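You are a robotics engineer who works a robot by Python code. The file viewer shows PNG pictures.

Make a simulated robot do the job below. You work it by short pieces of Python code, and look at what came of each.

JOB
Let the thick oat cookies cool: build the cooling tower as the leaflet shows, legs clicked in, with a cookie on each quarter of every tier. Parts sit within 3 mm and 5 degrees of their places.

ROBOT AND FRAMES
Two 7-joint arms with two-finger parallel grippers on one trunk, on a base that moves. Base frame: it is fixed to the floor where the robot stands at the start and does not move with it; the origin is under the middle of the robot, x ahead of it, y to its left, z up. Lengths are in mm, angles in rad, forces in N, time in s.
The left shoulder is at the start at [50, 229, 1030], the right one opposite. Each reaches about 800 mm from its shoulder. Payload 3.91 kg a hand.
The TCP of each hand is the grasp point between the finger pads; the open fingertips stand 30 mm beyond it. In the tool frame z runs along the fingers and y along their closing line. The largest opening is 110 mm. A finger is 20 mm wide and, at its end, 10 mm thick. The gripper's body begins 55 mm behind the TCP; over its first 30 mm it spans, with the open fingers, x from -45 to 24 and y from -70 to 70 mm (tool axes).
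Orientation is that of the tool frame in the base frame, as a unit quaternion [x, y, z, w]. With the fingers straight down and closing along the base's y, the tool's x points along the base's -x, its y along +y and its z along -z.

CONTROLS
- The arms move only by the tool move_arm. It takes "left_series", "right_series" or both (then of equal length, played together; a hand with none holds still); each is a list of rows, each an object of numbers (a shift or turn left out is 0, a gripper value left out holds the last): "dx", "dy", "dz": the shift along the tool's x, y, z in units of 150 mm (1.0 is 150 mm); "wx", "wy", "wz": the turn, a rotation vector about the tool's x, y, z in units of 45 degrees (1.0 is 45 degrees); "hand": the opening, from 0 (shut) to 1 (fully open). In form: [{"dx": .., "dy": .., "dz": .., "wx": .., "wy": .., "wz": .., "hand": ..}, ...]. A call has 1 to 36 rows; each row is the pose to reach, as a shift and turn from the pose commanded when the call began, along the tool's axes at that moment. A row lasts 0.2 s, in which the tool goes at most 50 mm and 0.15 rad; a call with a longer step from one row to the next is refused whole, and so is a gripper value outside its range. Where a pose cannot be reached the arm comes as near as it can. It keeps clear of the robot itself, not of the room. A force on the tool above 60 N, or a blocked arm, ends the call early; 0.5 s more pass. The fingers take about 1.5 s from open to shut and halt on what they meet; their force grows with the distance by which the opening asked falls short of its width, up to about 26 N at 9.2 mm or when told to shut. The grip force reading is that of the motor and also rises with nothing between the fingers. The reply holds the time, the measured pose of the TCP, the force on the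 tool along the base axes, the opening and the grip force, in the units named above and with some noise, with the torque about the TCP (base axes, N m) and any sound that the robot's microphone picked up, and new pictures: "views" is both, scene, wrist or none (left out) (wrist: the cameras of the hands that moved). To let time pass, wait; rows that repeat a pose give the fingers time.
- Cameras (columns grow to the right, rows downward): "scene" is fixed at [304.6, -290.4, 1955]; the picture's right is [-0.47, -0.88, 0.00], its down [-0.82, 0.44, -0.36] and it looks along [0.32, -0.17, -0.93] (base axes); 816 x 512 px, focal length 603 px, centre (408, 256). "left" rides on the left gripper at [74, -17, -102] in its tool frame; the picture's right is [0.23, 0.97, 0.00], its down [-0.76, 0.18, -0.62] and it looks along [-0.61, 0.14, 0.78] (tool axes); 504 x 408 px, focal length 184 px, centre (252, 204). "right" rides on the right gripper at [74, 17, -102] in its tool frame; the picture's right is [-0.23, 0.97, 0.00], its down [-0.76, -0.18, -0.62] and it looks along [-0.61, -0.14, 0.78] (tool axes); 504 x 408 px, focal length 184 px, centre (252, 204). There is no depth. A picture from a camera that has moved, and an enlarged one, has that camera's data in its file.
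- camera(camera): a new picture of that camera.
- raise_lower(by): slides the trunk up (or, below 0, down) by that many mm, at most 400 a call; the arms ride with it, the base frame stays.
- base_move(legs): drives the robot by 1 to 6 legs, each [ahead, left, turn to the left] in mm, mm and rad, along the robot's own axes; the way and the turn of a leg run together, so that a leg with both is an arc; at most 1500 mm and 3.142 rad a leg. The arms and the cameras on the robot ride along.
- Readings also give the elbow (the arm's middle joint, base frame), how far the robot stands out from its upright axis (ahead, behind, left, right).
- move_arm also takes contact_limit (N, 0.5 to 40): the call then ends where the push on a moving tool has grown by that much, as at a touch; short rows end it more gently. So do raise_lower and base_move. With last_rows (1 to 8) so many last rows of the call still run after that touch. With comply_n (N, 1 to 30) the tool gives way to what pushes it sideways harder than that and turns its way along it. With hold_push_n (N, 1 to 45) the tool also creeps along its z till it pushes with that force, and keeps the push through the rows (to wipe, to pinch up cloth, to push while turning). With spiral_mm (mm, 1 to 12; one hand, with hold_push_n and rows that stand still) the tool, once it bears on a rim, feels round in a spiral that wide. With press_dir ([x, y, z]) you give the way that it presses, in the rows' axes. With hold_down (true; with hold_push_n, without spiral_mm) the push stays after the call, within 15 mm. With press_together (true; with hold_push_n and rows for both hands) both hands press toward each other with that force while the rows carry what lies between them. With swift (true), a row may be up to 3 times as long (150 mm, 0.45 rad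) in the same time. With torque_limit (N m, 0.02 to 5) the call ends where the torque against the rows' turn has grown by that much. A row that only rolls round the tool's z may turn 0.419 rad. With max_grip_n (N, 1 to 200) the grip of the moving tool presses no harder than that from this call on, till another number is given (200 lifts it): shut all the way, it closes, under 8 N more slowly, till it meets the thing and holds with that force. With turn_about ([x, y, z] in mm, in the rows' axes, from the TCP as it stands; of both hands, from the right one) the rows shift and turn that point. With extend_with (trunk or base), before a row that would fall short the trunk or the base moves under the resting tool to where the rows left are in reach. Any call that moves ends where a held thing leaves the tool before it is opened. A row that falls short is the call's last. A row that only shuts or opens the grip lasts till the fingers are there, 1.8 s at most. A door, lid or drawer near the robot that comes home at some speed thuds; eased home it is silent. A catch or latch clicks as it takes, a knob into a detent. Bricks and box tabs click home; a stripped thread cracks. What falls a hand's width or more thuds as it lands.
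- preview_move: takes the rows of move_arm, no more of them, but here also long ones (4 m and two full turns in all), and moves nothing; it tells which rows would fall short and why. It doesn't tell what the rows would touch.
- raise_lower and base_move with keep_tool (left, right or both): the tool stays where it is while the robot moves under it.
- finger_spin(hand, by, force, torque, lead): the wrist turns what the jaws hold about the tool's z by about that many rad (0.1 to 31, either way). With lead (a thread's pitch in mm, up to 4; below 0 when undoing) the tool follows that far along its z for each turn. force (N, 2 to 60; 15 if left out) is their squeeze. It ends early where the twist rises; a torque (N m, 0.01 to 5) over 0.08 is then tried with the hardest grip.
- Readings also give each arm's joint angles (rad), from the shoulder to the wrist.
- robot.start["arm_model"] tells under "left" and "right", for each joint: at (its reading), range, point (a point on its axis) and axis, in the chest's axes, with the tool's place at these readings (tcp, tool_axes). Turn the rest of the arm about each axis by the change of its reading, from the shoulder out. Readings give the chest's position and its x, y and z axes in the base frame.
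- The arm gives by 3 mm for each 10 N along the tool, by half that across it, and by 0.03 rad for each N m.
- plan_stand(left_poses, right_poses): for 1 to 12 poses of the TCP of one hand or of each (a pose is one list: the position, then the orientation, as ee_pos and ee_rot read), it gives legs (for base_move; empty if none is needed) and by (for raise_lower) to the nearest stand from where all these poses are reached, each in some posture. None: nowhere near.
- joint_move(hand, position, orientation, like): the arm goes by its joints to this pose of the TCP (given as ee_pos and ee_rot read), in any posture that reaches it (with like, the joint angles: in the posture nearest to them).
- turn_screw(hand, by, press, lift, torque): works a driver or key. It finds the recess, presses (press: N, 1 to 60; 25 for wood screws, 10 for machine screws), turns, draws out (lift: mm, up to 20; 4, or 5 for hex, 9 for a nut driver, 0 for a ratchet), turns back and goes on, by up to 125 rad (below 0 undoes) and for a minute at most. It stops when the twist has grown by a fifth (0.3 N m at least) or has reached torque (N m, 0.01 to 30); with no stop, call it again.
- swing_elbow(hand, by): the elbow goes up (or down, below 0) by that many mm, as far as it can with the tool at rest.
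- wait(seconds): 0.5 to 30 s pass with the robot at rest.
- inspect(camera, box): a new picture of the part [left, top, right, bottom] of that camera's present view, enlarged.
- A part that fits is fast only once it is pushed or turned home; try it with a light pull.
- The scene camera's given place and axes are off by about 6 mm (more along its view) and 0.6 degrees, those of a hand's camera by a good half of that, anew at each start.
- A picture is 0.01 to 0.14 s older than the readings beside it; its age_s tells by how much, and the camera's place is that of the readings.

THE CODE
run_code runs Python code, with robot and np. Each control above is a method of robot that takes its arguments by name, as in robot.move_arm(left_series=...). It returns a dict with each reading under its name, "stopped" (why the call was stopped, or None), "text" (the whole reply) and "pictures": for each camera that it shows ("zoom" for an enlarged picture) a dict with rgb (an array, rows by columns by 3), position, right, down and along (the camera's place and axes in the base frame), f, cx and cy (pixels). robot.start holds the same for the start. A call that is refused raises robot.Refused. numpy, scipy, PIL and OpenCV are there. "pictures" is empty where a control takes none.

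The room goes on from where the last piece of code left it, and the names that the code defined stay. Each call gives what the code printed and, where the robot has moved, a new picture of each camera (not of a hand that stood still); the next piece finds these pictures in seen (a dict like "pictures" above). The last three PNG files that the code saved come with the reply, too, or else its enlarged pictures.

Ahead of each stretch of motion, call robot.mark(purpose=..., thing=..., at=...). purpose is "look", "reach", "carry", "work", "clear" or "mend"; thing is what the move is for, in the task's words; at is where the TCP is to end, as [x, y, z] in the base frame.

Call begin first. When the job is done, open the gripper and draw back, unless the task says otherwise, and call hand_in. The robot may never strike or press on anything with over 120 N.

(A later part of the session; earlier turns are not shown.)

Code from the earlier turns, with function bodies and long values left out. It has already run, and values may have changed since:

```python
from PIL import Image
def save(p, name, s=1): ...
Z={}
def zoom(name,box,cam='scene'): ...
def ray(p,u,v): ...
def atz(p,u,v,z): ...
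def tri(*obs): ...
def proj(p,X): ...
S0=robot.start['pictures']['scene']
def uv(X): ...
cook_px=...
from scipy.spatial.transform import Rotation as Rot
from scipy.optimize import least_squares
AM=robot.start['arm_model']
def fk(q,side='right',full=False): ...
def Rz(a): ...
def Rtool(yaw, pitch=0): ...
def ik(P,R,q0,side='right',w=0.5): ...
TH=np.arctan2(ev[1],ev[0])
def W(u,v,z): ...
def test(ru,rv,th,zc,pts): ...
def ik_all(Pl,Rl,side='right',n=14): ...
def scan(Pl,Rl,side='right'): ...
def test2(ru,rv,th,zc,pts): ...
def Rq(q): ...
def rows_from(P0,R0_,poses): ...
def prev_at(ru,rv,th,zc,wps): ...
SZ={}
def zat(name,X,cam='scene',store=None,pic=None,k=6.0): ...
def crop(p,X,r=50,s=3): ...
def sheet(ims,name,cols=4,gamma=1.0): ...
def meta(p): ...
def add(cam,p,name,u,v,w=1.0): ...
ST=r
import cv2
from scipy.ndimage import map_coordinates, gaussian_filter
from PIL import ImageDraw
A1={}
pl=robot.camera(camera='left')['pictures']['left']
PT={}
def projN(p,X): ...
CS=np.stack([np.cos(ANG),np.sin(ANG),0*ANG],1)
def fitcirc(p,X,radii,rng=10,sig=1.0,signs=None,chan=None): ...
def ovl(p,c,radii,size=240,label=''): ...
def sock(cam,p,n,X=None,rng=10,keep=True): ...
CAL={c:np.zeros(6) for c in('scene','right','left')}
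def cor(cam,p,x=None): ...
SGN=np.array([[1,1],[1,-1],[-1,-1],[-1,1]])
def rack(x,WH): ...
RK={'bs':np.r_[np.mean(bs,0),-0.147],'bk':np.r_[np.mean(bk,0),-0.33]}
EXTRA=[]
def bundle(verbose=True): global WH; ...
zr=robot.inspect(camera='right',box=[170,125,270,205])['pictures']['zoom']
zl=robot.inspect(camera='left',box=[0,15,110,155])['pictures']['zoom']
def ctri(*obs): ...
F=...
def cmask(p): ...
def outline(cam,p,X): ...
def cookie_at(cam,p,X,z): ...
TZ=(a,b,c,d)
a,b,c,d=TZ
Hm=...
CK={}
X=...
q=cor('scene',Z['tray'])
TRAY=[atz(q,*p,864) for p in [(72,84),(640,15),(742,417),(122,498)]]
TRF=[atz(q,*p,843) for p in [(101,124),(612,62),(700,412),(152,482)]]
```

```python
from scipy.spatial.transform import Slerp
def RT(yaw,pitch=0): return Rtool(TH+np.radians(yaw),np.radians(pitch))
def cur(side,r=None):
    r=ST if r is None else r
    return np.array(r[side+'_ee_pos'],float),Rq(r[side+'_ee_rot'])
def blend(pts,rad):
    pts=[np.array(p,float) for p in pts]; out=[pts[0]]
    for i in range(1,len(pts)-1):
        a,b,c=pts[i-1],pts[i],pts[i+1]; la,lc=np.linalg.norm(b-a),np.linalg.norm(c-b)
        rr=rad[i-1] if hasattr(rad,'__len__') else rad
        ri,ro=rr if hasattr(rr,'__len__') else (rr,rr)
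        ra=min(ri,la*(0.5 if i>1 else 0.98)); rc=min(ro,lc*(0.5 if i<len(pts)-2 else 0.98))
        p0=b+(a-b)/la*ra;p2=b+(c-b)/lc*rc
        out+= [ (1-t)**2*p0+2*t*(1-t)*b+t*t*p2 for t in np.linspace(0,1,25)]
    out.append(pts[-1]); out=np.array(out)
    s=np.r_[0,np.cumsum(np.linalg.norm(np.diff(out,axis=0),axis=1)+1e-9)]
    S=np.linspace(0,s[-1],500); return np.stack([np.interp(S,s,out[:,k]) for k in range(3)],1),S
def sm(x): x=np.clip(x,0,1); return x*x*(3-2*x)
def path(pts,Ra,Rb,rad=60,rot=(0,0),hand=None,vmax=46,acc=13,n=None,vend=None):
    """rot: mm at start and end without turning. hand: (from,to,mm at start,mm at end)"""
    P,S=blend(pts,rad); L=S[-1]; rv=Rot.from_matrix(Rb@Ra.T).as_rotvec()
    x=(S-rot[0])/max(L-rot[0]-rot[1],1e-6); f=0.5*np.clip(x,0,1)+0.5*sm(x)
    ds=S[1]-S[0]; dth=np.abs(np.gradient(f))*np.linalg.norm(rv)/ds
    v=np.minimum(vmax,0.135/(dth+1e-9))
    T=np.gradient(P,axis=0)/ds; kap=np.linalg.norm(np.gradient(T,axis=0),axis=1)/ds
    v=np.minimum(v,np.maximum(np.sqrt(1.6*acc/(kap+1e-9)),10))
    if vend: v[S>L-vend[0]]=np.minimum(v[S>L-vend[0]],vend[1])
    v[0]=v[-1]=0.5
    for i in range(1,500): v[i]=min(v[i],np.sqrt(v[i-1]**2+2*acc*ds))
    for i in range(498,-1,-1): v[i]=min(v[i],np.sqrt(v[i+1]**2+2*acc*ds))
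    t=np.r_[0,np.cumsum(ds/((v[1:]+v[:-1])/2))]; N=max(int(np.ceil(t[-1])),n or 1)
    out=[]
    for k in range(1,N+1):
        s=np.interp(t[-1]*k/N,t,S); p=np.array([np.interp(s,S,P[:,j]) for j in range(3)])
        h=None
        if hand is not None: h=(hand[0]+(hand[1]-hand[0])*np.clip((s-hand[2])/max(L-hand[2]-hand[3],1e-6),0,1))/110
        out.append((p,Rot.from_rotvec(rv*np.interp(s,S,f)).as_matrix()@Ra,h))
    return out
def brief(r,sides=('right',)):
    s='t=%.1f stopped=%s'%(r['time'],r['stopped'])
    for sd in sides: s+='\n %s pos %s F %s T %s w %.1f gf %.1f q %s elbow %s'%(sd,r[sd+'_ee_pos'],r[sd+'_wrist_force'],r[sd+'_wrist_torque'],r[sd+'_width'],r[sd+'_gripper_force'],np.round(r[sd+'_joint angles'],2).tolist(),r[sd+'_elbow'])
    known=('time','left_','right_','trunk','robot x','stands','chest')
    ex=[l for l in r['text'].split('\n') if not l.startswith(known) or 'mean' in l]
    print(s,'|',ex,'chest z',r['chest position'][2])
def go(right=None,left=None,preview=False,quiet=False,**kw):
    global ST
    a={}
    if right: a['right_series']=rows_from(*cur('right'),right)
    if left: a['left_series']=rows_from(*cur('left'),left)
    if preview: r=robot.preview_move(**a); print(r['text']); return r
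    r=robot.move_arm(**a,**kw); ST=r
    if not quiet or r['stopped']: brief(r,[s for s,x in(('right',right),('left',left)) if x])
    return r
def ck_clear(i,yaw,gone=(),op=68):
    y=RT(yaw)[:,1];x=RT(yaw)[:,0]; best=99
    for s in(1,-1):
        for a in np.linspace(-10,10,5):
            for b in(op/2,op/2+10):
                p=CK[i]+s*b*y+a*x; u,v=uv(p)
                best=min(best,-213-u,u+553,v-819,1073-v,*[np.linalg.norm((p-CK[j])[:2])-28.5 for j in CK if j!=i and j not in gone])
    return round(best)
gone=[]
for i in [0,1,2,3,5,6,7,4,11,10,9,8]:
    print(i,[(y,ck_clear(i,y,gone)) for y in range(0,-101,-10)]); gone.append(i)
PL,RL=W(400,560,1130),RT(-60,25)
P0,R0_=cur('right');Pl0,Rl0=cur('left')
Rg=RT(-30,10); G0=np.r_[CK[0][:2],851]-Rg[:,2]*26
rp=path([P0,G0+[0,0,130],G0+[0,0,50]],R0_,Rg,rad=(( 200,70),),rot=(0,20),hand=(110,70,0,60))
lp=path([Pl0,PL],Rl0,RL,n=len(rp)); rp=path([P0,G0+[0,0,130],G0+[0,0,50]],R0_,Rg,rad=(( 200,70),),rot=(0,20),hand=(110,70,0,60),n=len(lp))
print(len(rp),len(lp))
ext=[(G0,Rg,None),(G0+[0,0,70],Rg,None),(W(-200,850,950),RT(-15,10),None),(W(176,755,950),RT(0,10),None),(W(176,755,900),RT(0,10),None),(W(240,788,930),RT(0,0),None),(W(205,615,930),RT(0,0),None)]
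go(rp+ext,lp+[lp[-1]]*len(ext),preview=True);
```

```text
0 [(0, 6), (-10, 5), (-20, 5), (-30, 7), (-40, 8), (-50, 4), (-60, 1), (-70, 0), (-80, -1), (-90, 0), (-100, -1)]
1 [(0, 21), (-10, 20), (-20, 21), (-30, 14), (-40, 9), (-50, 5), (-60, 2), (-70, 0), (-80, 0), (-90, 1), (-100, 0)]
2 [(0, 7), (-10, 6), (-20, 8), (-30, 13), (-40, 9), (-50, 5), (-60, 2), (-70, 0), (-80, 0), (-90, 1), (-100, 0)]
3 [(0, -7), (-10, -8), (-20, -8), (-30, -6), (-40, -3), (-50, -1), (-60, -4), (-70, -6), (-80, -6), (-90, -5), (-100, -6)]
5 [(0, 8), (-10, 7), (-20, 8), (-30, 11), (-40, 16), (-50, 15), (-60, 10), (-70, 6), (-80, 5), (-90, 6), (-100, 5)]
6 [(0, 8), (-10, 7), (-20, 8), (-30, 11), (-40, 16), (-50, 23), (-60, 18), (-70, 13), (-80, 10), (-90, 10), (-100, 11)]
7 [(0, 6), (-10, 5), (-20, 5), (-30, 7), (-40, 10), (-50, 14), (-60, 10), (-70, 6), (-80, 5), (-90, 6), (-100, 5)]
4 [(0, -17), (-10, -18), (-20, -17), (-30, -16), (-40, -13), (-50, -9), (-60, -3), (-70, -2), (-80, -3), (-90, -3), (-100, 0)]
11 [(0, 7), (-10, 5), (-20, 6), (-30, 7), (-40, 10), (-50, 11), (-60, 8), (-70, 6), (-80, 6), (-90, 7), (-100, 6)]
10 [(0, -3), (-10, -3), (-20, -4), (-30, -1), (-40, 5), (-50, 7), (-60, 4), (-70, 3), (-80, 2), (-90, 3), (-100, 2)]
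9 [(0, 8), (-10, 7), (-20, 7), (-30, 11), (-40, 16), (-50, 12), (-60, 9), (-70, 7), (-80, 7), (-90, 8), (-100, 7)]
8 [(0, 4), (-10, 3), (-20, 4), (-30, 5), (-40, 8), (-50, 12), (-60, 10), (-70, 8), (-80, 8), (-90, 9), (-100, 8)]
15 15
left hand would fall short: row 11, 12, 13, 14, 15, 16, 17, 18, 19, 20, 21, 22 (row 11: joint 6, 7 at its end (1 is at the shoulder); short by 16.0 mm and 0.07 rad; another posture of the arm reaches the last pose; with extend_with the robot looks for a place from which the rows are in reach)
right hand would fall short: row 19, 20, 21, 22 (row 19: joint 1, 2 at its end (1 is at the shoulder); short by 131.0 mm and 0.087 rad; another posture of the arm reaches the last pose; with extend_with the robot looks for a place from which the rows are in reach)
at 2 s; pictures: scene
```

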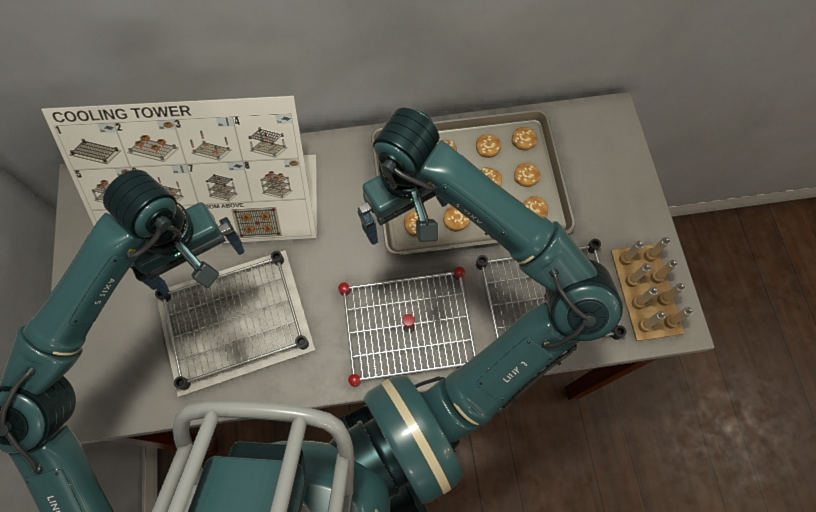

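```python
def chest(r=None):
    r=ST if r is None else r
    return np.array(r['chest position'],float),np.array(r['chest axes'],float).T
def ikw(P,R,q0,side='right',w=0.5):
    c,Rb=chest(); q,e=ik(Rb.T@(P-c),Rb.T@R,np.array(q0,float),side,w); pts=fk(q,side,True)[2]
    el=c+Rb@pts[3]; wr=c+Rb@pts[5]
    print('err %.1f'%e,np.round(q,2).tolist(),'elbow',uv(el),round(el[2]),'wrist',uv(wr),round(wr[2])); return q
H0=G0+[0,0,130]
qh=ikw(H0,Rg,[1.9,0.7,-1.2,1.0,-0.8,1.7,-2.3])
ikw(G0,Rg,qh); ikw(W(176,755,900),RT(0,10),[2,0,-1.2,1.3,-0.8,1.5,-2.0])
def lean(yaw,az,ang):
    d=Rz(TH+np.radians(az))@np.array([1.,0,0]); return Rot.from_rotvec(np.cross([0,0,-1.],d)*np.radians(ang)).as_matrix()@RT(yaw)
ql=ST['left_joint angles']
for P,R in [(W(390,570,1110),lean(15,-50,22)),(W(380,520,1100),lean(10,-45,25)),(W(380,600,1100),lean(15,-60,22)),(W(380,540,1080),lean(20,-45,25))]:
    ikw(P,R,ql,'left',2)
    cam=dict(position=P+R@[74,-17,-102],right=R@[.23,.97,0],down=R@[-.76,.18,-.62],along=R@[-.61,.14,.78],f=184,cx=252,cy=204)
    print('  ',[np.round(proj(cam,PT['bs%d'%i])).tolist() for i in range(4)],[np.round(proj(cam,PT['bs%d'%i]+[0,0,100])).tolist() for i in range(4)])
    go(left=path([Pl0,P],Rl0,R),preview=True)
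```

```text
err 0.0 [1.96, 0.9, -1.7, 0.94, -1.63, 1.76, -2.22] elbow [-345.4  726.9] 1106 wrist [-244.1  996.1] 1194
err 0.0 [1.74, 1.01, -1.74, 1.12, -1.63, 1.5, -2.12] elbow [-369.4  722.8] 1057 wrist [-244.1  996.1] 1064
err 0.0 [1.92, 0.16, -1.82, 1.54, -1.39, 1.43, -1.41] elbow [-121.  742.] 1130 wrist [175.9 722. ] 1087
err 0.0 [1.91, 1.12, -1.12, 1.77, -1.03, 1.91, -2.36] elbow [521.9 311.5] 1088 wrist [444.6 524.3] 1286
   [[196.0, 153.0], [116.0, 114.0], [87.0, 13.0], [200.0, 64.0]] [[167.0, 175.0], [74.0, 128.0], [16.0, 8.0], [157.0, 73.0]]
every row is in reach
err 0.0 [1.98, 1.31, -1.15, 1.96, -0.93, 1.83, -2.44] elbow [523.4 252.9] 1076 wrist [436.8 463.3] 1272
   [[205.0, 168.0], [133.0, 137.0], [102.0, 58.0], [201.0, 95.0]] [[180.0, 193.0], [100.0, 156.0], [48.0, 70.0], [163.0, 117.0]]
every row is in reach
err 0.0 [1.86, 1.02, -1.12, 1.69, -1.04, 1.91, -2.35] elbow [517.7 342.4] 1088 wrist [441.7 564.4] 1276
   [[202.0, 156.0], [120.0, 115.0], [96.0, 11.0], [211.0, 61.0]] [[171.0, 177.0], [75.0, 127.0], [22.0, -2.0], [166.0, 63.0]]
every row is in reach
err 0.0 [1.95, 1.3, -1.21, 1.97, -0.98, 1.76, -2.29] elbow [524.3 257.9] 1073 wrist [436.8 483.3] 1252
   [[190.0, 158.0], [111.0, 110.0], [84.0, 7.0], [198.0, 75.0]] [[159.0, 182.0], [66.0, 124.0], [7.0, 2.0], [150.0, 89.0]]
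every row is in reach
at 2 s; pictures: scene
```

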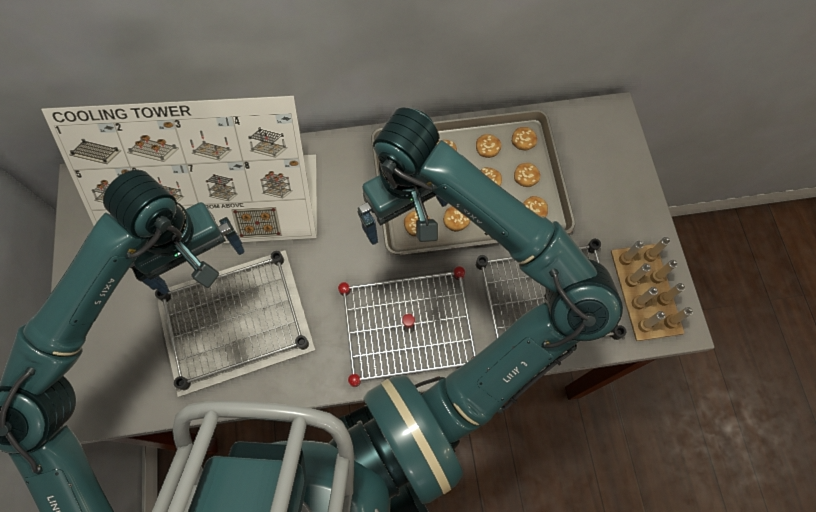

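```python
q=cor('left',pl); print('skirting',uv(atz(q,382,62,0)),uv(atz(q,432,5,0)))
def ike(P,R,q0,side,el_t,w=0.05):
    c,Rb=chest(); rg=np.array(AM[side]['range'])
    def f(q):
        p,A,pts=fk(q,side,True); return np.r_[c+Rb@p-P,200*Rot.from_matrix(Rb@A@R.T).as_rotvec(),w*(c+Rb@pts[3]-el_t)]
    s=least_squares(f,np.clip(q0,rg[:,0]+.11,rg[:,1]-.11),bounds=(rg[:,0]+.1,rg[:,1]-.1)); q=s.x; pts=fk(q,side,True)[2]
    el=c+Rb@pts[3]; wr=c+Rb@pts[5]
    print('err %.1f'%np.linalg.norm(s.fun[:6]),np.round(q,2).tolist(),'elbow',uv(el),round(el[2]),'wrist',uv(wr),round(wr[2])); return q
res=[]
for P,R in [(W(370,540,1090),lean(25,-45,28)),(W(370,560,1090),lean(30,-45,28)),(W(360,520,1090),lean(20,-40,30))]:
    res.append(ike(P,R,ql,'left',W(400,350,1280)))
    cam=dict(position=P+R@[74,-17,-102],right=R@[.23,.97,0],down=R@[-.76,.18,-.62],along=R@[-.61,.14,.78],f=184,cx=252,cy=204)
    print('  cam',uv(cam['position']),cam['position'][2],[np.round(proj(cam,PT['bs%d'%i])).tolist() for i in range(4)],[np.round(proj(cam,PT['bs%d'%i]+[0,0,100])).tolist() for i in range(4)])
def sweep(qa,qb,side):
    c,Rb=chest()
    for t in np.linspace(0,1,7):
        p,A,pts=fk(np.array(qa)*(1-t)+t*np.array(qb),side,True); p=c+Rb@p; el=c+Rb@pts[3]
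        print('  tcp',uv(p),round(p[2]),'elbow',uv(el),round(el[2]))
sweep(ql,res[0],'left'); print(); sweep(ST['right_joint angles'],qh,'right')
```

```text
skirting [616.7 278.9] [608.2  27.2]
err 0.9 [2.87, 1.26, -2.24, 1.98, -0.79, 1.53, -2.35] elbow [501.9 213.7] 1133 wrist [432.8 478. ] 1258
  cam [356.4 447. ] 1175.6782707381685 [[199.0, 152.0], [125.0, 96.0], [111.0, -8.0], [218.0, 73.0]] [[167.0, 173.0], [80.0, 106.0], [37.0, -21.0], [172.0, 82.0]]
err 0.9 [2.87, 1.18, -2.3, 1.93, -0.77, 1.46, -2.31] elbow [496.  223.5] 1153 wrist [432.9 498. ] 1258
  cam [351.9 470.8] 1178.7781190569203 [[198.0, 143.0], [122.0, 75.0], [115.0, -44.0], [227.0, 58.0]] [[163.0, 160.0], [70.0, 79.0], [30.0, -75.0], [179.0, 59.0]]
err 1.0 [2.87, 1.35, -2.14, 2.08, -0.83, 1.55, -2.36] elbow [507.  201.7] 1106 wrist [420.7 448.3] 1255
  cam [349.6 419.5] 1167.1958071181805 [[208.0, 157.0], [136.0, 109.0], [115.0, 16.0], [218.0, 83.0]] [[179.0, 180.0], [98.0, 125.0], [52.0, 20.0], [176.0, 102.0]]
  tcp [ 87.6 731.4] 1139 elbow [277.9 541.7] 1194
  tcp [161.6 721.7] 1164 elbow [333.6 498. ] 1224
  tcp [233.4 696.7] 1178 elbow [383.2 441.7] 1241
  tcp [296.8 659.9] 1176 elbow [425.5 378.5] 1241
  tcp [344.6 617.1] 1159 elbow [459.6 315. ] 1222
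  tcp [370.3 575.4] 1128 elbow [485.1 257.9] 1185
  tcp [369.8 540.6] 1090 elbow [501.9 213.7] 1133

  tcp [-225.4  757.9] 1157 elbow [-425.5  576.9] 1215
  tcp [-328.7  795.9] 1129 elbow [-474.7  553.2] 1153
  tcp [-386.2  834.1] 1058 elbow [-493.3  563.2] 1084
  tcp [-381.   881.9] 982 elbow [-481.4  602.8] 1032
  tcp [-333.   933.8] 937 elbow [-445.4  657.2] 1016
  tcp [-281.9  982.8] 941 elbow [-396.3  705.1] 1043
  tcp [-260.6 1024.7] 1007 elbow [-345.4  726.9] 1106
at 2 s; pictures: none, as the robot has not moved
```

```python
def ckpose(i,yaw,pitch,zg=851.):
    R=RT(yaw,pitch); L=26 if pitch>0 else 25
    return np.r_[CK[i][:2],zg]-R[:,2]*L,R
G,Rg=ckpose(2,-35,12); H=G+[0,0,110]
qh=ikw(H,Rg,[1.9,1.1,-1.7,0.7,-1.6,1.6,-2.3]); sweep(ST['right_joint angles'],qh,'right')
PL,RL=W(380,540,1100),lean(15,-45,25)
robot.mark(purpose='clear',thing='base rack',at=PL.tolist())
r=go(left=path([cur('left')[0],PL],cur('left')[1],RL))
robot.mark(purpose='reach',thing='cookie',at=G.tolist())
r=robot.joint_move(hand='right',position=H.tolist(),orientation=Rot.from_matrix(Rg).as_quat().tolist(),like=qh.tolist()); ST=r; brief(r)
print(H)
```

```text
err 0.0 [1.99, 1.07, -1.75, 0.7, -1.71, 1.67, -2.56] elbow [-390.3  701.9] 1092 wrist [-411.3  991. ] 1172
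  tcp [-225.4  757.9] 1157 elbow [-425.5  576.9] 1215
  tcp [-337.8  802. ] 1139 elbow [-472.4  549.4] 1160
  tcp [-419.9  839.9] 1074 elbow [-494.2  552.1] 1097
  tcp [-448.1  884.2] 991 elbow [-490.2  583. ] 1047
  tcp [-436.1  934.5] 931 elbow [-465.6  630. ] 1026
  tcp [-420.7  984.5] 924 elbow [-429.   675.6] 1042
  tcp [-433.9 1023.4] 986 elbow [-390.3  701.9] 1092
t=5.3 stopped=None
 left pos [636.6, 174.1, 1099.8] F [-0.1, -0.2, -0.9] T [0.02, -0.01, 0.0] w 109.9 gf 0.0 q [2.13, 1.27, -1.36, 1.93, -0.94, 1.77, -2.38] elbow [422.0, 402.8, 1089.7] | ["left joints allow a turn about the tool's z of: [0.524, -5.411]"] chest z 1029.0
t=9.8 stopped=None
 right pos [816.0, -754.6, 985.7] F [0.2, -0.5, 0.2] T [0.02, 0.03, 0.01] w 109.9 gf 0.1 q [1.97, 1.08, -1.71, 0.69, -1.74, 1.68, -2.57] elbow [527.9, -605.8, 1088.9] | [] chest z 1027.7
[ 816.4 -754.4  986.4]
at 10 s; pictures: scene, right, left
```

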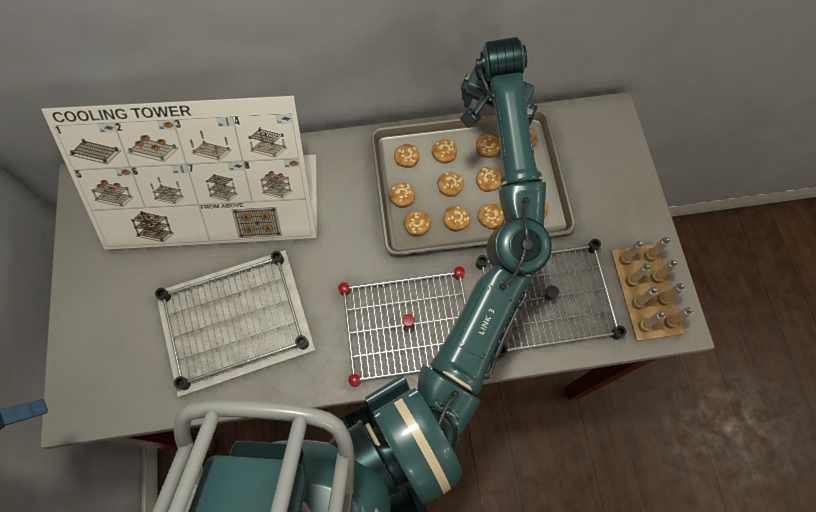

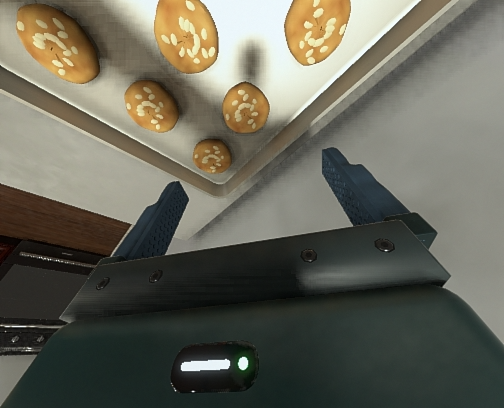

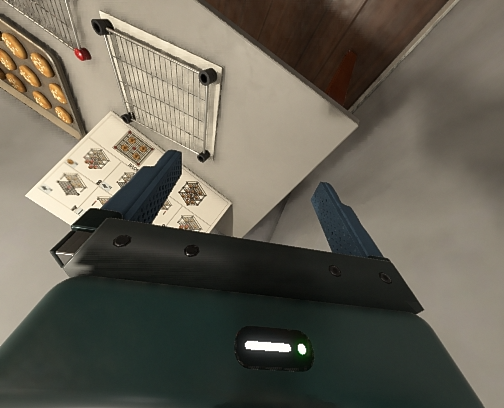

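```python
def flakes(cam,p,C,z=859.3):
    a=np.asarray(p['rgb'],float); q=cor(cam,p)
    M=np.zeros(a.shape[:2],np.uint8); cv2.fillPoly(M,[np.round(projN(q,np.r_[C[:2],z-2]+24*CS)).astype(np.int32)],1)
    rat=gaussian_filter(a[...,2],.7)/(gaussian_filter(a[...,0],.7)+1); v=rat[M>0]
    if v.size<50: return []
    th=(np.percentile(v,35)+np.percentile(v,93))/2
    n,lab,st,cen=cv2.connectedComponentsWithStats(((rat>th)&(M>0)).astype(np.uint8)); out=[]
    for k in range(1,n):
        u,w=cen[k]+.5; X=atz(q,u,w,z); ar=st[k,4]*np.linalg.norm(np.cross(atz(q,u+1,w,z)-X,atz(q,u,w+1,z)-X))
        if 14<ar<42 and np.linalg.norm((X-C)[:2])<19.5: out.append((X,u,w))
    return out
def sceneck(i): return SZ[{0:'ck0',1:'ck0',4:'ck8',5:'ck8',8:'ck8',9:'ck8',2:'ck2',3:'ck2',6:'ck10',7:'ck10',10:'ck10',11:'ck10'}[i]]
def addflakes(cam,p,i,tol=3.5):
    ps=sceneck(i); A=flakes('scene',ps,CK[i]); c=cookie_at(cam,p,CK[i],850)[0]; B=flakes(cam,p,c); n=0
    for k,(X,u,w) in enumerate(A):
        if not B: break
        Y,u2,w2=min(B,key=lambda b:np.linalg.norm(b[0]-c-(X-CK[i])))
        if np.linalg.norm(Y-c-(X-CK[i]))<tol and n<3:
            nm='fl%d_%d'%(i,k)
            if nm not in PT: PT[nm]=X; add('scene',ps,nm,u,w,0.7)
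            add(cam,p,nm,u2,w2,0.7); n+=1
    print('cookie',i,'seen at',c,'diff',c-CK[i],'flakes',len(A),len(B),n)
for i in (8,4,9): addflakes('right',zr,i)
for i in (8,4): addflakes('left',zl,i,5)
pr=robot.camera(camera='right')['pictures']['right']; pl=robot.camera(camera='left')['pictures']['left']
for i,k in((2,3),(3,4),(7,3),(11,2)): addflakes('right',zat('',CK[i],'right',None,cor('right',pr),k),i)
ims=[]
for n in ['bs0','bs1','bs2','bs3']:
    p=zat(n,PT[n],'left',None,cor('left',pl)); X=atz(p,*proj(cor('left',p),PT[n]),PT[n][2]); print(n,sock('left',p,n,X=X,rng=8)-X)
bundle()
print({k:np.round(v[2],1) for k,v in PT.items() if k.startswith('fl')})
fa=robot.inspect(camera='right',box=[130,165,214,233])['pictures']['zoom'];fb=robot.inspect(camera='right',box=[300,135,384,203])['pictures']['zoom']
sheet(ims,'s.png',gamma=.6); sheet([Image.fromarray(p['rgb']) for p in (fa,fb)],'f.png',gamma=.6)
FING={109.9:(fa,fb,cur('right'))}
```

```text
cookie 8 seen at [ 731.6 -541.3  850. ] diff [-0.6 -0.4  0. ] flakes 6 6 3
cookie 4 seen at [ 802.  -544.1  850. ] diff [-0.4 -0.4  0. ] flakes 5 5 3
cookie 9 seen at [ 703.7 -616.9  850. ] diff [-0.5 -0.7  0. ] flakes 5 5 3
cookie 8 seen at [ 732.3 -541.3  850. ] diff [ 0.1 -0.4  0. ] flakes 6 5 3
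cookie 4 seen at [ 802.8 -545.1  850. ] diff [ 0.4 -1.4  0. ] flakes 5 4 3
cookie 2 seen at [ 817.7 -756.1  850. ] diff [-1.8  2.7  0. ] flakes 6 6 3
cookie 3 seen at [ 796.8 -833.1  850. ] diff [-1.9  2.4  0. ] flakes 6 6 3
cookie 7 seen at [ 720.7 -789.9  850. ] diff [-1.3  4.4  0. ] flakes 6 6 3
cookie 11 seen at [ 645.6 -763.8  850. ] diff [-3.   3.2  0. ] flakes 6 6 3
bs0 [0.8 0.2 0. ]
bs1 [1.2 0.2 0. ]
bs2 [1.3 0.7 0. ]
bs3 [0.6 0.2 0. ]
scene [ 4.3 -6.4 -1.6] [-9.2 -2.9  0.7] sd [2.1 2.6 2.2] [2.1 1.5 1.4]
right [2.5 0.7 3.5] [-1.5 -5.2  2.5] sd [1.2 1.3 1.3] [1.8 1.6 1.6]
left [ 0.8  1.9 -0.2] [ 1.7  0.6 -2.1] sd [1.4 1.9 1.4] [1.9 1.6 1.6]
WH [224.3 176.2] cost 7.4 n 75
bk [ 479.2 -687.7  867.7] -0.3333 sd [0.9 1.  1.7]
bs [ 720.2 -138.3  875.7] -0.1496 sd [1.4 1.2 1.5]
pose corr rms 0.13177737198787318 0.6673574433025661
{'fl8_0': np.float64(861.1), 'fl8_1': np.float64(862.9), 'fl8_2': np.float64(862.1), 'fl4_0': np.float64(860.9), 'fl4_1': np.float64(860.1), 'fl4_2': np.float64(862.1), 'fl9_0': np.float64(860.7), 'fl9_1': np.float64(863.0), 'fl9_2': np.float64(861.4), 'fl4_3': np.float64(862.8), 'fl2_0': np.float64(862.3), 'fl2_1': np.float64(863.9), 'fl2_2': np.float64(863.0), 'fl3_0': np.float64(861.9), 'fl3_1': np.float64(862.9), 'fl3_2': np.float64(863.7), 'fl7_0': np.float64(862.2), 'fl7_1': np.float64(863.2), 'fl7_2': np.float64(863.8), 'fl11_0': np.float64(863.4), 'fl11_1': np.float64(861.8), 'fl11_2': np.float64(862.2)}
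at 10 s; pictures: s.png, f.png
```

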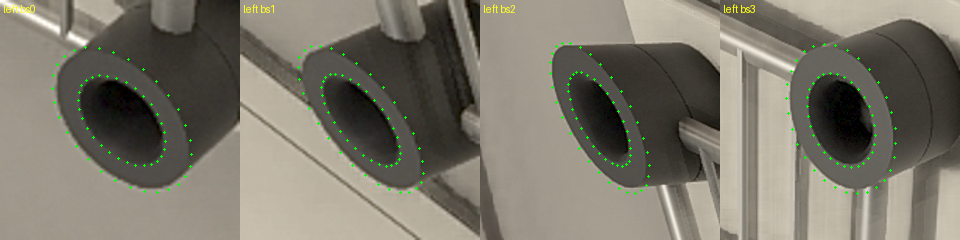

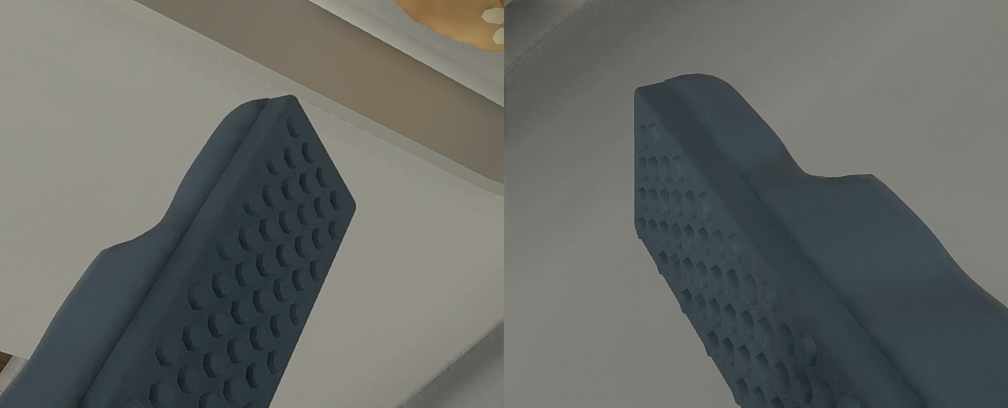

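```python
CAMT=[]
def intool(p,P,R): 
    return R.T@(p['position']-P), R.T@np.stack([p['right'],p['down'],p['along']],1)
CAMT.append(intool(robot.start['pictures']['right'],np.array(robot.start['right_ee_pos']),Rq(robot.start['right_ee_rot'])))
CAMT.append(intool(A1['bs0'],np.array([637.4,-467.3,1158.3]),Rq([-0.024,1.0,-0.001,-0.002])))
CAMT.append(intool(fa,*cur('right')))
for a,b in CAMT: print(a,np.round(b,4).tolist())
def toolcam(p):
    q=dict(meta(p)); q['position']=np.mean([c[0] for c in CAMT],0); B=Rot.from_matrix([c[1] for c in CAMT]).mean().as_matrix(); q['right'],q['down'],q['along']=B.T; return q
FO=[(fa,292.5,93,(10,-55,30)),(fa,357.5,208,(-10,-55,30)),(fb,130,87,(10,55,30)),(fb,131,233,(-10,55,30))]
def fcheck(FO):
  for p,u,v,X in FO:
    o,d=ray(cor('right',toolcam(p)),u,v); print(X,o+d*(X[1]-o[1])/d[1],o+d*(X[2]-o[2])/d[2])
fcheck(FO)
```

```text
[  73.3   18.2 -102.3] [[-0.2272, -0.7603, -0.6086], [0.9738, -0.1773, -0.142], [0.0, -0.6249, 0.7807]]
[  75.3   16.7 -101.6] [[-0.2285, -0.7589, -0.6097], [0.9736, -0.1785, -0.1427], [-0.0006, -0.6262, 0.7795]]
[  73.3   18.3 -103. ] [[-0.2253, -0.7614, -0.608], [0.9742, -0.1756, -0.1411], [0.0007, -0.6241, 0.7813]]
(10, -55, 30) [  9.5 -55.   25.2] [  7.1 -57.8  30. ]
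(-10, -55, 30) [-10.1 -55.   25.2] [-13.2 -57.9  30. ]
(10, 55, 30) [ 9.6 55.  24.9] [ 7.2 56.4 30. ]
(-10, 55, 30) [-10.1  55.   24.6] [-13.6  56.5  30. ]
at 10 s; pictures: none, as the robot has not moved
```

```python
PN,RN=0.7,0.0012
bundle(False)
def updck(z=852):
    for i in list(CK):
        CK[i]=cookie_at('scene',sceneck(i),CK[i],z)[0]
updck(); print(CK[2])
G,Rg=ckpose(2,-35,12,853)
P0,R0_=cur('right')
r=go(path([P0,G+[0,0,30]],R0_,Rg,hand=(110,68,0,10)))
fa2=robot.inspect(camera='right',box=[165,155,249,223])['pictures']['zoom'];fb2=robot.inspect(camera='right',box=[270,138,354,206])['pictures']['zoom']
sheet([Image.fromarray(p['rgb']) for p in (fa2,fb2)],'f.png',gamma=.6)
CAMT.append(intool(fa2,*cur('right'))); print(CAMT[-1][0], G)
```

```text
[ 819.3 -755.9  852. ]
t=11.3 stopped=None
 right pos [816.2, -752.8, 910.4] F [-0.2, 0.1, 0.2] T [0.02, -0.02, 0.02] w 68.1 gf 0.1 q [1.81, 1.17, -1.7, 0.85, -1.69, 1.53, -2.47] elbow [512.4, -618.8, 1057.4] | ["right joints allow a turn about the tool's z of: [5.411, -0.524]"] chest z 1027.7
[  73.    17.5 -100.7] [ 816.2 -751.5  878.4]
at 11 s; pictures: scene, right, f.png
```

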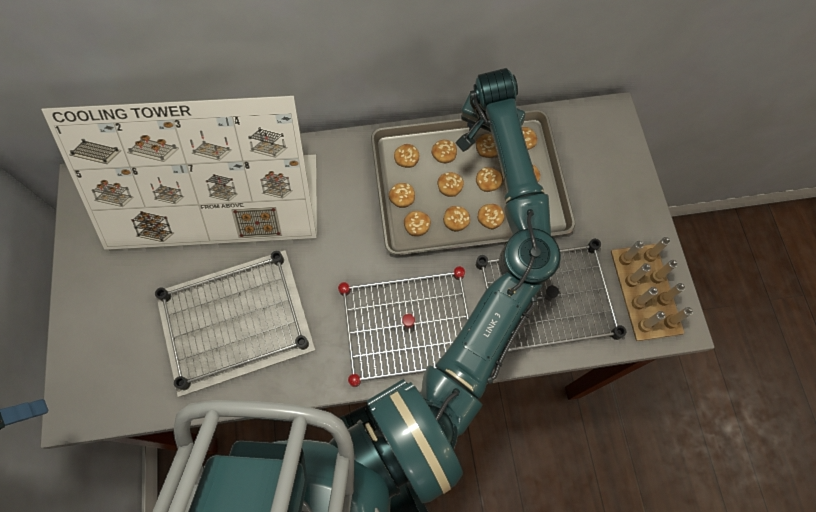

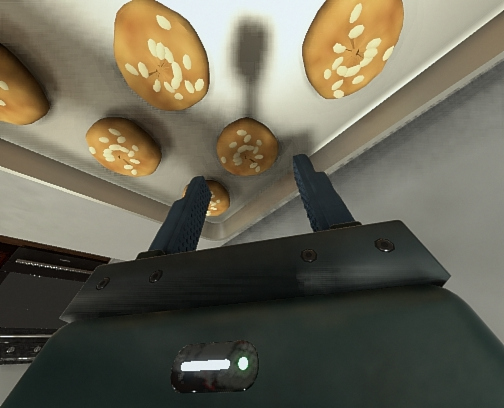

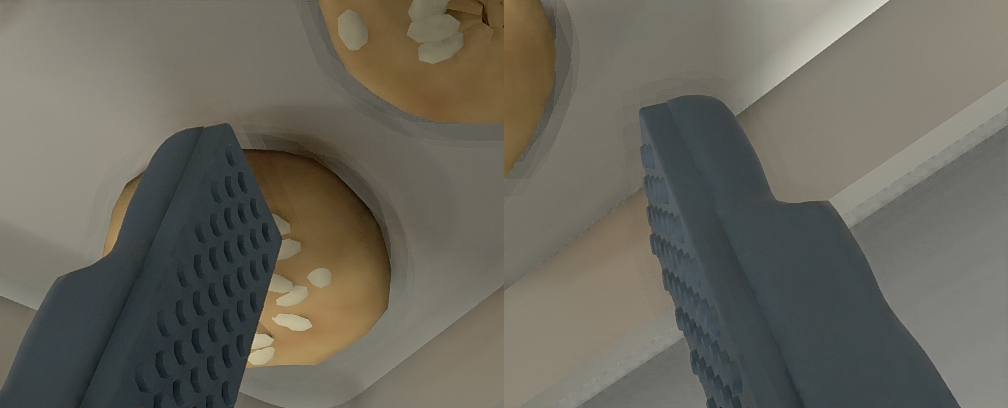

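```python
FO2=[(fa2,229.5,122,(10,-34,30)),(fa2,282.5,238,(-10,-34,30)),(fb2,134.5,107,(10,34,30))]
fcheck(FO2)
for (p1,u1,v1,X1),(p2,u2,v2,X2) in zip(FO,FO2):
    qa=cor('right',toolcam(p1));qb=cor('right',toolcam(p2)); qb['position']=qb['position']-np.array([0,np.sign(X1[1])*(68.1-109.9)/2,0])
    print(tri((qa,u1,v1),(qb,u2,v2)))
pr=robot.camera(camera='right')['pictures']['right']
for i,k in((2,4),(7,3)): addflakes('right',zat('',CK[i],'right',None,cor('right',pr),k),i)
bundle()
```

```text
(10, -34, 30) [  9.9 -34.   25.2] [  7.5 -36.1  30. ]
(-10, -34, 30) [ -8.9 -34.   25.1] [-12.1 -36.1  30. ]
(10, 34, 30) [12.2 34.  20.8] [ 7.7 35.1 30. ]
(array([  9.2, -55.5,  26.7]), [0.1, 0.1])
(array([-10.9, -56.1,  27.7]), [0.2, 0.2])
(array([ 8.5, 55.8, 28.3]), [0.0, 0.0])
cookie 2 seen at [ 819.5 -758.2  850. ] diff [ 0.2 -2.3 -2. ] flakes 6 6 3
cookie 7 seen at [ 722.7 -791.3  850. ] diff [ 0.4 -0.  -2. ] flakes 6 6 3
scene [ 4.2 -5.3 -1.6] [-8.9 -2.8  0.6] sd [2.1 2.7 2.3] [2.2 1.5 1.6]
right [ 2.8 -0.   3.3] [-1.9 -5.2  2.4] sd [1.2 1.5 1.5] [1.7 1.5 1.6]
left [ 1.2  1.6 -0.5] [ 2.1  0.8 -2.1] sd [1.5 1.9 1.6] [1.9 1.6 1.6]
WH [224.2 176.2] cost 7.2 n 83
bk [ 478.6 -687.3  867.6] -0.3332 sd [0.9 1.1 1.8]
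bs [ 719.7 -138.   875.5] -0.1495 sd [1.5 1.4 1.7]
pose corr rms 0.28949527313946777 0.3724772046749169
at 11 s; pictures: 112_zoom.png, 113_zoom.png
```

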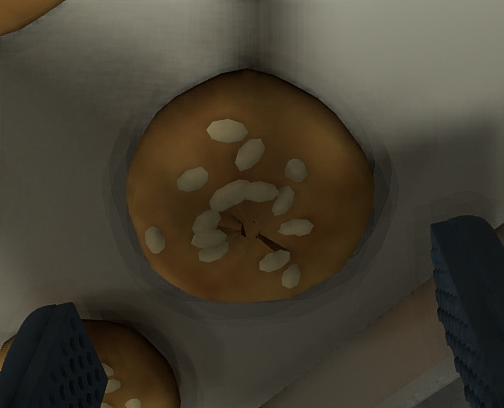

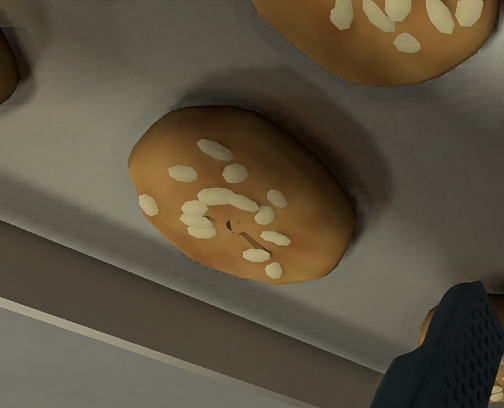

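```python
FT=[(toolcam(p1),u1,v1,toolcam(p2),u2,v2,X1) for (p1,u1,v1,X1),(p2,u2,v2,X2) in zip(FO,FO2)]
def fing_res(C,P):
    X=[]
    for p1,u1,v1,p2,u2,v2,X1 in FT:
        qa=cor('right',p1,C['right']);qb=cor('right',p2,C['right']); qb['position']=qb['position']-np.array([0,np.sign(X1[1])*(68.1-109.9)/2,0])
        X.append(tri((qa,u1,v1),(qb,u2,v2))[0])
    X=np.array(X)
    return [(X[0,0]/4+X[2,0]/4+X[1,0]/2)/0.9,(X[0,1]/4+X[1,1]/4+X[2,1]/2)/0.5,(X[:,2].mean()-29.5)/1.5]
EXTRA[:]=[fing_res]; bundle(); print(fing_res(CAL,PT),np.mean([v[2] for k,v in PT.items() if k.startswith('fl')]))
ZF=np.mean([v[2] for k,v in PT.items() if k.startswith('fl')])
updck(ZF-10.3); print(CK[2])
G,Rg=ckpose(2,-35,12,ZF-10.3)
P0,R0_=cur('right')
r=go(path([P0,G],R0_,Rg),contact_limit=4); print(G)
if not r['stopped']:
    r=robot.move_arm(right_series=[{'hand':0.0}],max_grip_n=7); ST=r; brief(r)
```

```text
scene [ 4.6 -4.7 -0.4] [-9.  -2.9  0.5] sd [1.9 2.5 1.7] [2.  1.5 1.5]
right [ 2.3 -1.   3.9] [-1.9 -5.   2.3] sd [0.5 1.  1. ] [1.6 1.5 1.5]
left [ 1.2  0.6 -0.1] [ 2.2  0.8 -2.2] sd [1.2 1.4 1.3] [1.8 1.6 1.5]
WH [224.1 176.1] cost 7.6 n 83
bk [ 478.2 -687.4  866.6] -0.3331 sd [0.7 0.8 1.4]
bs [ 719.1 -138.2  874.6] -0.1494 sd [1.2 0.9 1.3]
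pose corr rms 0.3098963698357807 0.37798039634621533
[np.float64(-0.3378362325272061), np.float64(0.02932302218457039), np.float64(-0.4760176655941848)] 860.5207096418247
[ 818.8 -756.   850.2]
t=13.1 stopped=None
 right pos [815.5, -750.9, 876.0] F [-1.0, 0.0, 2.2] T [-0.06, 0.06, -0.01] w 68.3 gf 0.4 q [1.73, 1.2, -1.71, 0.9, -1.67, 1.46, -2.44] elbow [509.0, -624.1, 1046.7] | ["right joints allow a turn about the tool's z of: [5.411, -0.524]"] chest z 1027.7
[ 815.7 -751.6  875.7]
t=14.7 stopped=None
 right pos [817.3, -750.2, 874.6] F [0.4, -0.6, 2.9] T [0.04, -0.06, -0.02] w 53.1 gf 5.6 q [1.73, 1.19, -1.71, 0.88, -1.67, 1.46, -2.44] elbow [510.0, -619.3, 1047.3] | ['left_mean force: [0.07, 0.01, 0.0]', 'right_mean force: [0.32, 0.34, 2.02]', "right joints allow a turn about the tool's z of: [5.411, -0.524]"] chest z 1027.7
at 15 s; pictures: scene, right
```

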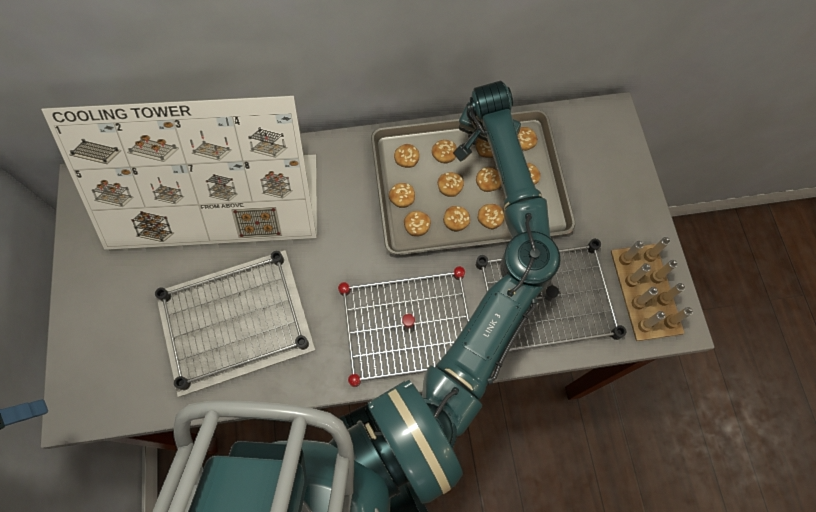

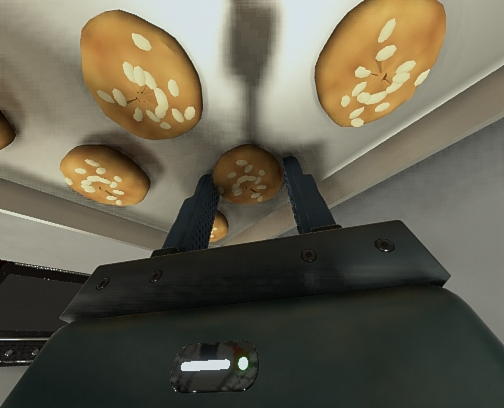

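```python
def quarter(k,key='bs'):
    x=RK[key]; return x[:3]+Rz(x[3])@np.array([SGN[k][0]*44.,SGN[k][1]*56.,0])
ZFLOOR=844.5
Pg=np.array([816.4,-750.8,875.3]); off=Rg.T@(np.r_[CK[2][:2],ZFLOOR]-Pg); print(off)
Rp=RT(5,12); ZW=864.5
Tp=np.r_[quarter(0)[:2],ZW]-Rp@off
P0,R0_=cur('right')
rp=path([P0,P0+[0,0,72],W(-190,840,950),np.r_[Tp[:2],950],Tp+[0,0,15]],R0_,Rp,rad=((45,80),150,(80,35)),rot=(40,30))
print(len(rp)); pv=go(rp,preview=True)
if 'every row' in pv['text']:
    robot.mark(purpose='carry',thing='cookie',at=Tp.tolist())
    r=go(rp); print(Tp)
```

```text
[ 0.9 -1.1 31.3]
21
every row is in reach
t=19.3 stopped=None
 right pos [765.3, -87.9, 912.7] F [-0.7, 0.4, -0.1] T [0.04, 0.0, 0.01] w 53.1 gf 5.9 q [1.81, 0.19, -1.64, 1.58, -1.54, 1.56, -1.45] elbow [665.2, -372.3, 1100.5] | ["right joints allow a turn about the tool's z of: [4.363, -1.396]"] chest z 1029.4
[765.7 -86.9 895.3]
at 19 s; pictures: scene, right
```

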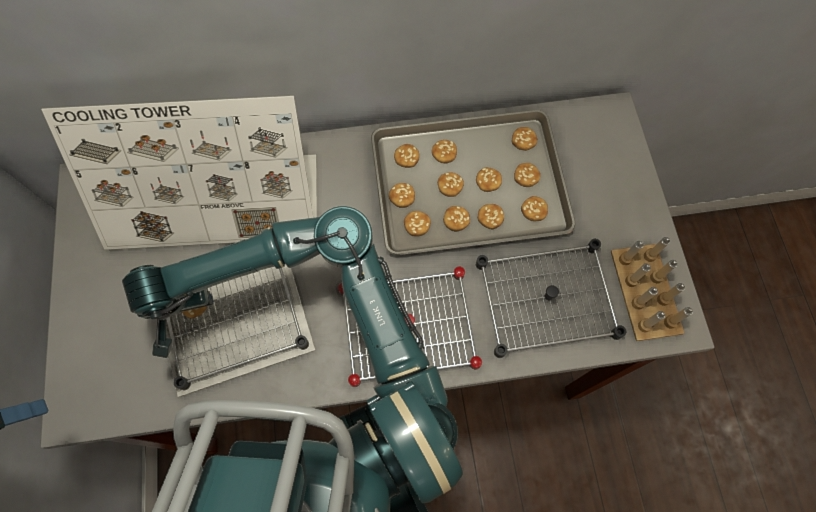

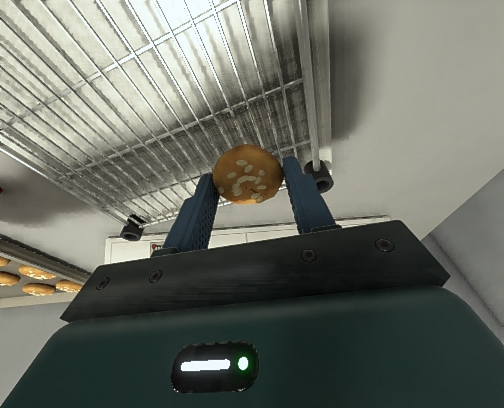

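```python
SR=[7.1,11.3]
def looksock(cam,names,rng=5,keep=True,k=6.0):
    p0=cor(cam,robot.camera(camera=cam)['pictures'][cam]); out={}
    for n in names:
        px=proj(p0,PT[n])
        if not(8<px[0]<p0['rgb'].shape[1]-8 and 8<px[1]<p0['rgb'].shape[0]-8): print(n,'out of view'); continue
        p=zat(n,PT[n],cam,None,p0,k); q=cor(cam,p)
        c,px,s=fitcirc(q,PT[n],SR,rng,signs=[1,0]); ims.append(ovl(q,c,SR,label=cam+' '+n))
        print(cam,n,'diff',c-PT[n],'score %.2f'%s); out[n]=c
        if keep: add(cam,p,n,*px)
    return out
ims=[]; looksock('right',['bs0','bs1']); sheet(ims,'s.png',gamma=.6)
CAMT.append(intool(seen['right'],*cur('right')))
P0,R0_=cur('right')
r=go(path([P0,Tp+[0,0,-1.5]],R0_,Rp),contact_limit=2)
```

```text
right bs0 diff [ 1.4 -1.2  0. ] score 0.72
right bs1 diff [ 1.  -2.1  0. ] score 1.03
t=20.8 stopped=stopped in row 3 (right hand): the force on the tool changed by as much as was asked; the commanded pose now lies on the row's line, as far along as the tool got
 right pos [765.1, -86.8, 896.3] F [-0.3, -0.1, 0.8] T [0.01, 0.03, 0.0] w 53.1 gf 5.6 q [1.79, 0.18, -1.66, 1.59, -1.56, 1.54, -1.44] elbow [662.7, -371.4, 1094.6] | ["right joints allow a turn about the tool's z of: [4.363, -1.396]", "stopped in row 3 (right hand): the force on the tool changed by as much as was asked; the commanded pose now lies on the row's line, as far along as the tool got"] chest z 1029.3
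at 21 s; pictures: scene, right, s.png
```

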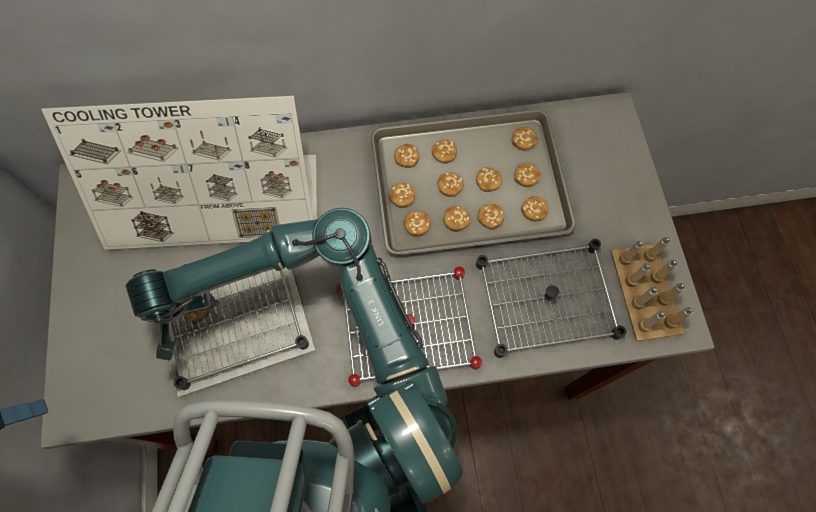

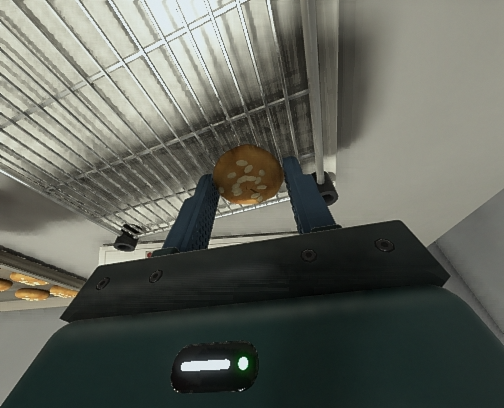

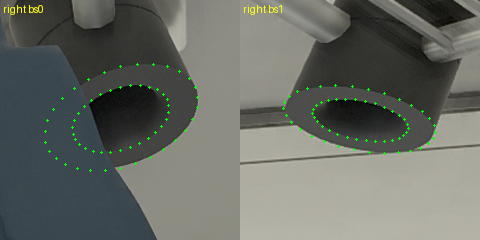

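```python
bundle(); ZF=np.mean([v[2] for k,v in PT.items() if k.startswith('fl')]); updck(ZF-10.3); print(ZF)
q=cor('right',pr); im=Image.fromarray(pr['rgb']).resize((1512,1224),Image.BICUBIC); d=ImageDraw.Draw(im)
for u_ in(-553,-558,-563):
    d.line([tuple(proj(q,W(u_,v,844.5))*3) for v in(900,1075)],fill=(0,255,0))
for v_ in(1073,1078,1083):
    d.line([tuple(proj(q,W(u,v_,844.5))*3) for u in(-555,-330)],fill=(0,255,255))
im.crop((0,0,1512,800)).save('a.png'); print([uv(CK[i]) for i in CK])
```

```text
scene [ 4.5 -4.6  0.5] [-8.7 -2.7  1.2] sd [1.8 2.5 1.5] [2.  1.4 1.2]
right [ 2.4 -1.1  4. ] [-2.4 -5.4  2.6] sd [0.5 0.9 1. ] [1.6 1.3 1.3]
left [0.5 0.8 0.2] [ 2.1  0.5 -1.7] sd [1.  1.3 1.2] [1.9 1.6 1.4]
WH [223.9 175.9] cost 8.5 n 85
bk [ 478.4 -687.2  867. ] -0.3338 sd [0.7 0.7 1.3]
bs [ 719.4 -138.8  875. ] -0.1501 sd [0.9 0.7 1.2]
pose corr rms 0.3284208688426416 0.37425613698308574
860.639774025554
[array([-261.3, 1027.1]), array([-341.3, 1026.4]), array([-434.8, 1026.2]), array([-513.5, 1032.5]), array([-239. ,  937.9]), array([-340.6,  948.4]), array([-420.7,  947.6]), array([-500.7,  946.9]), array([-259.9,  871.2]), array([-340. ,  870.4]), array([-409.4,  865.7]), array([-500. ,  868.9])]
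at 21 s; pictures: a.png
```

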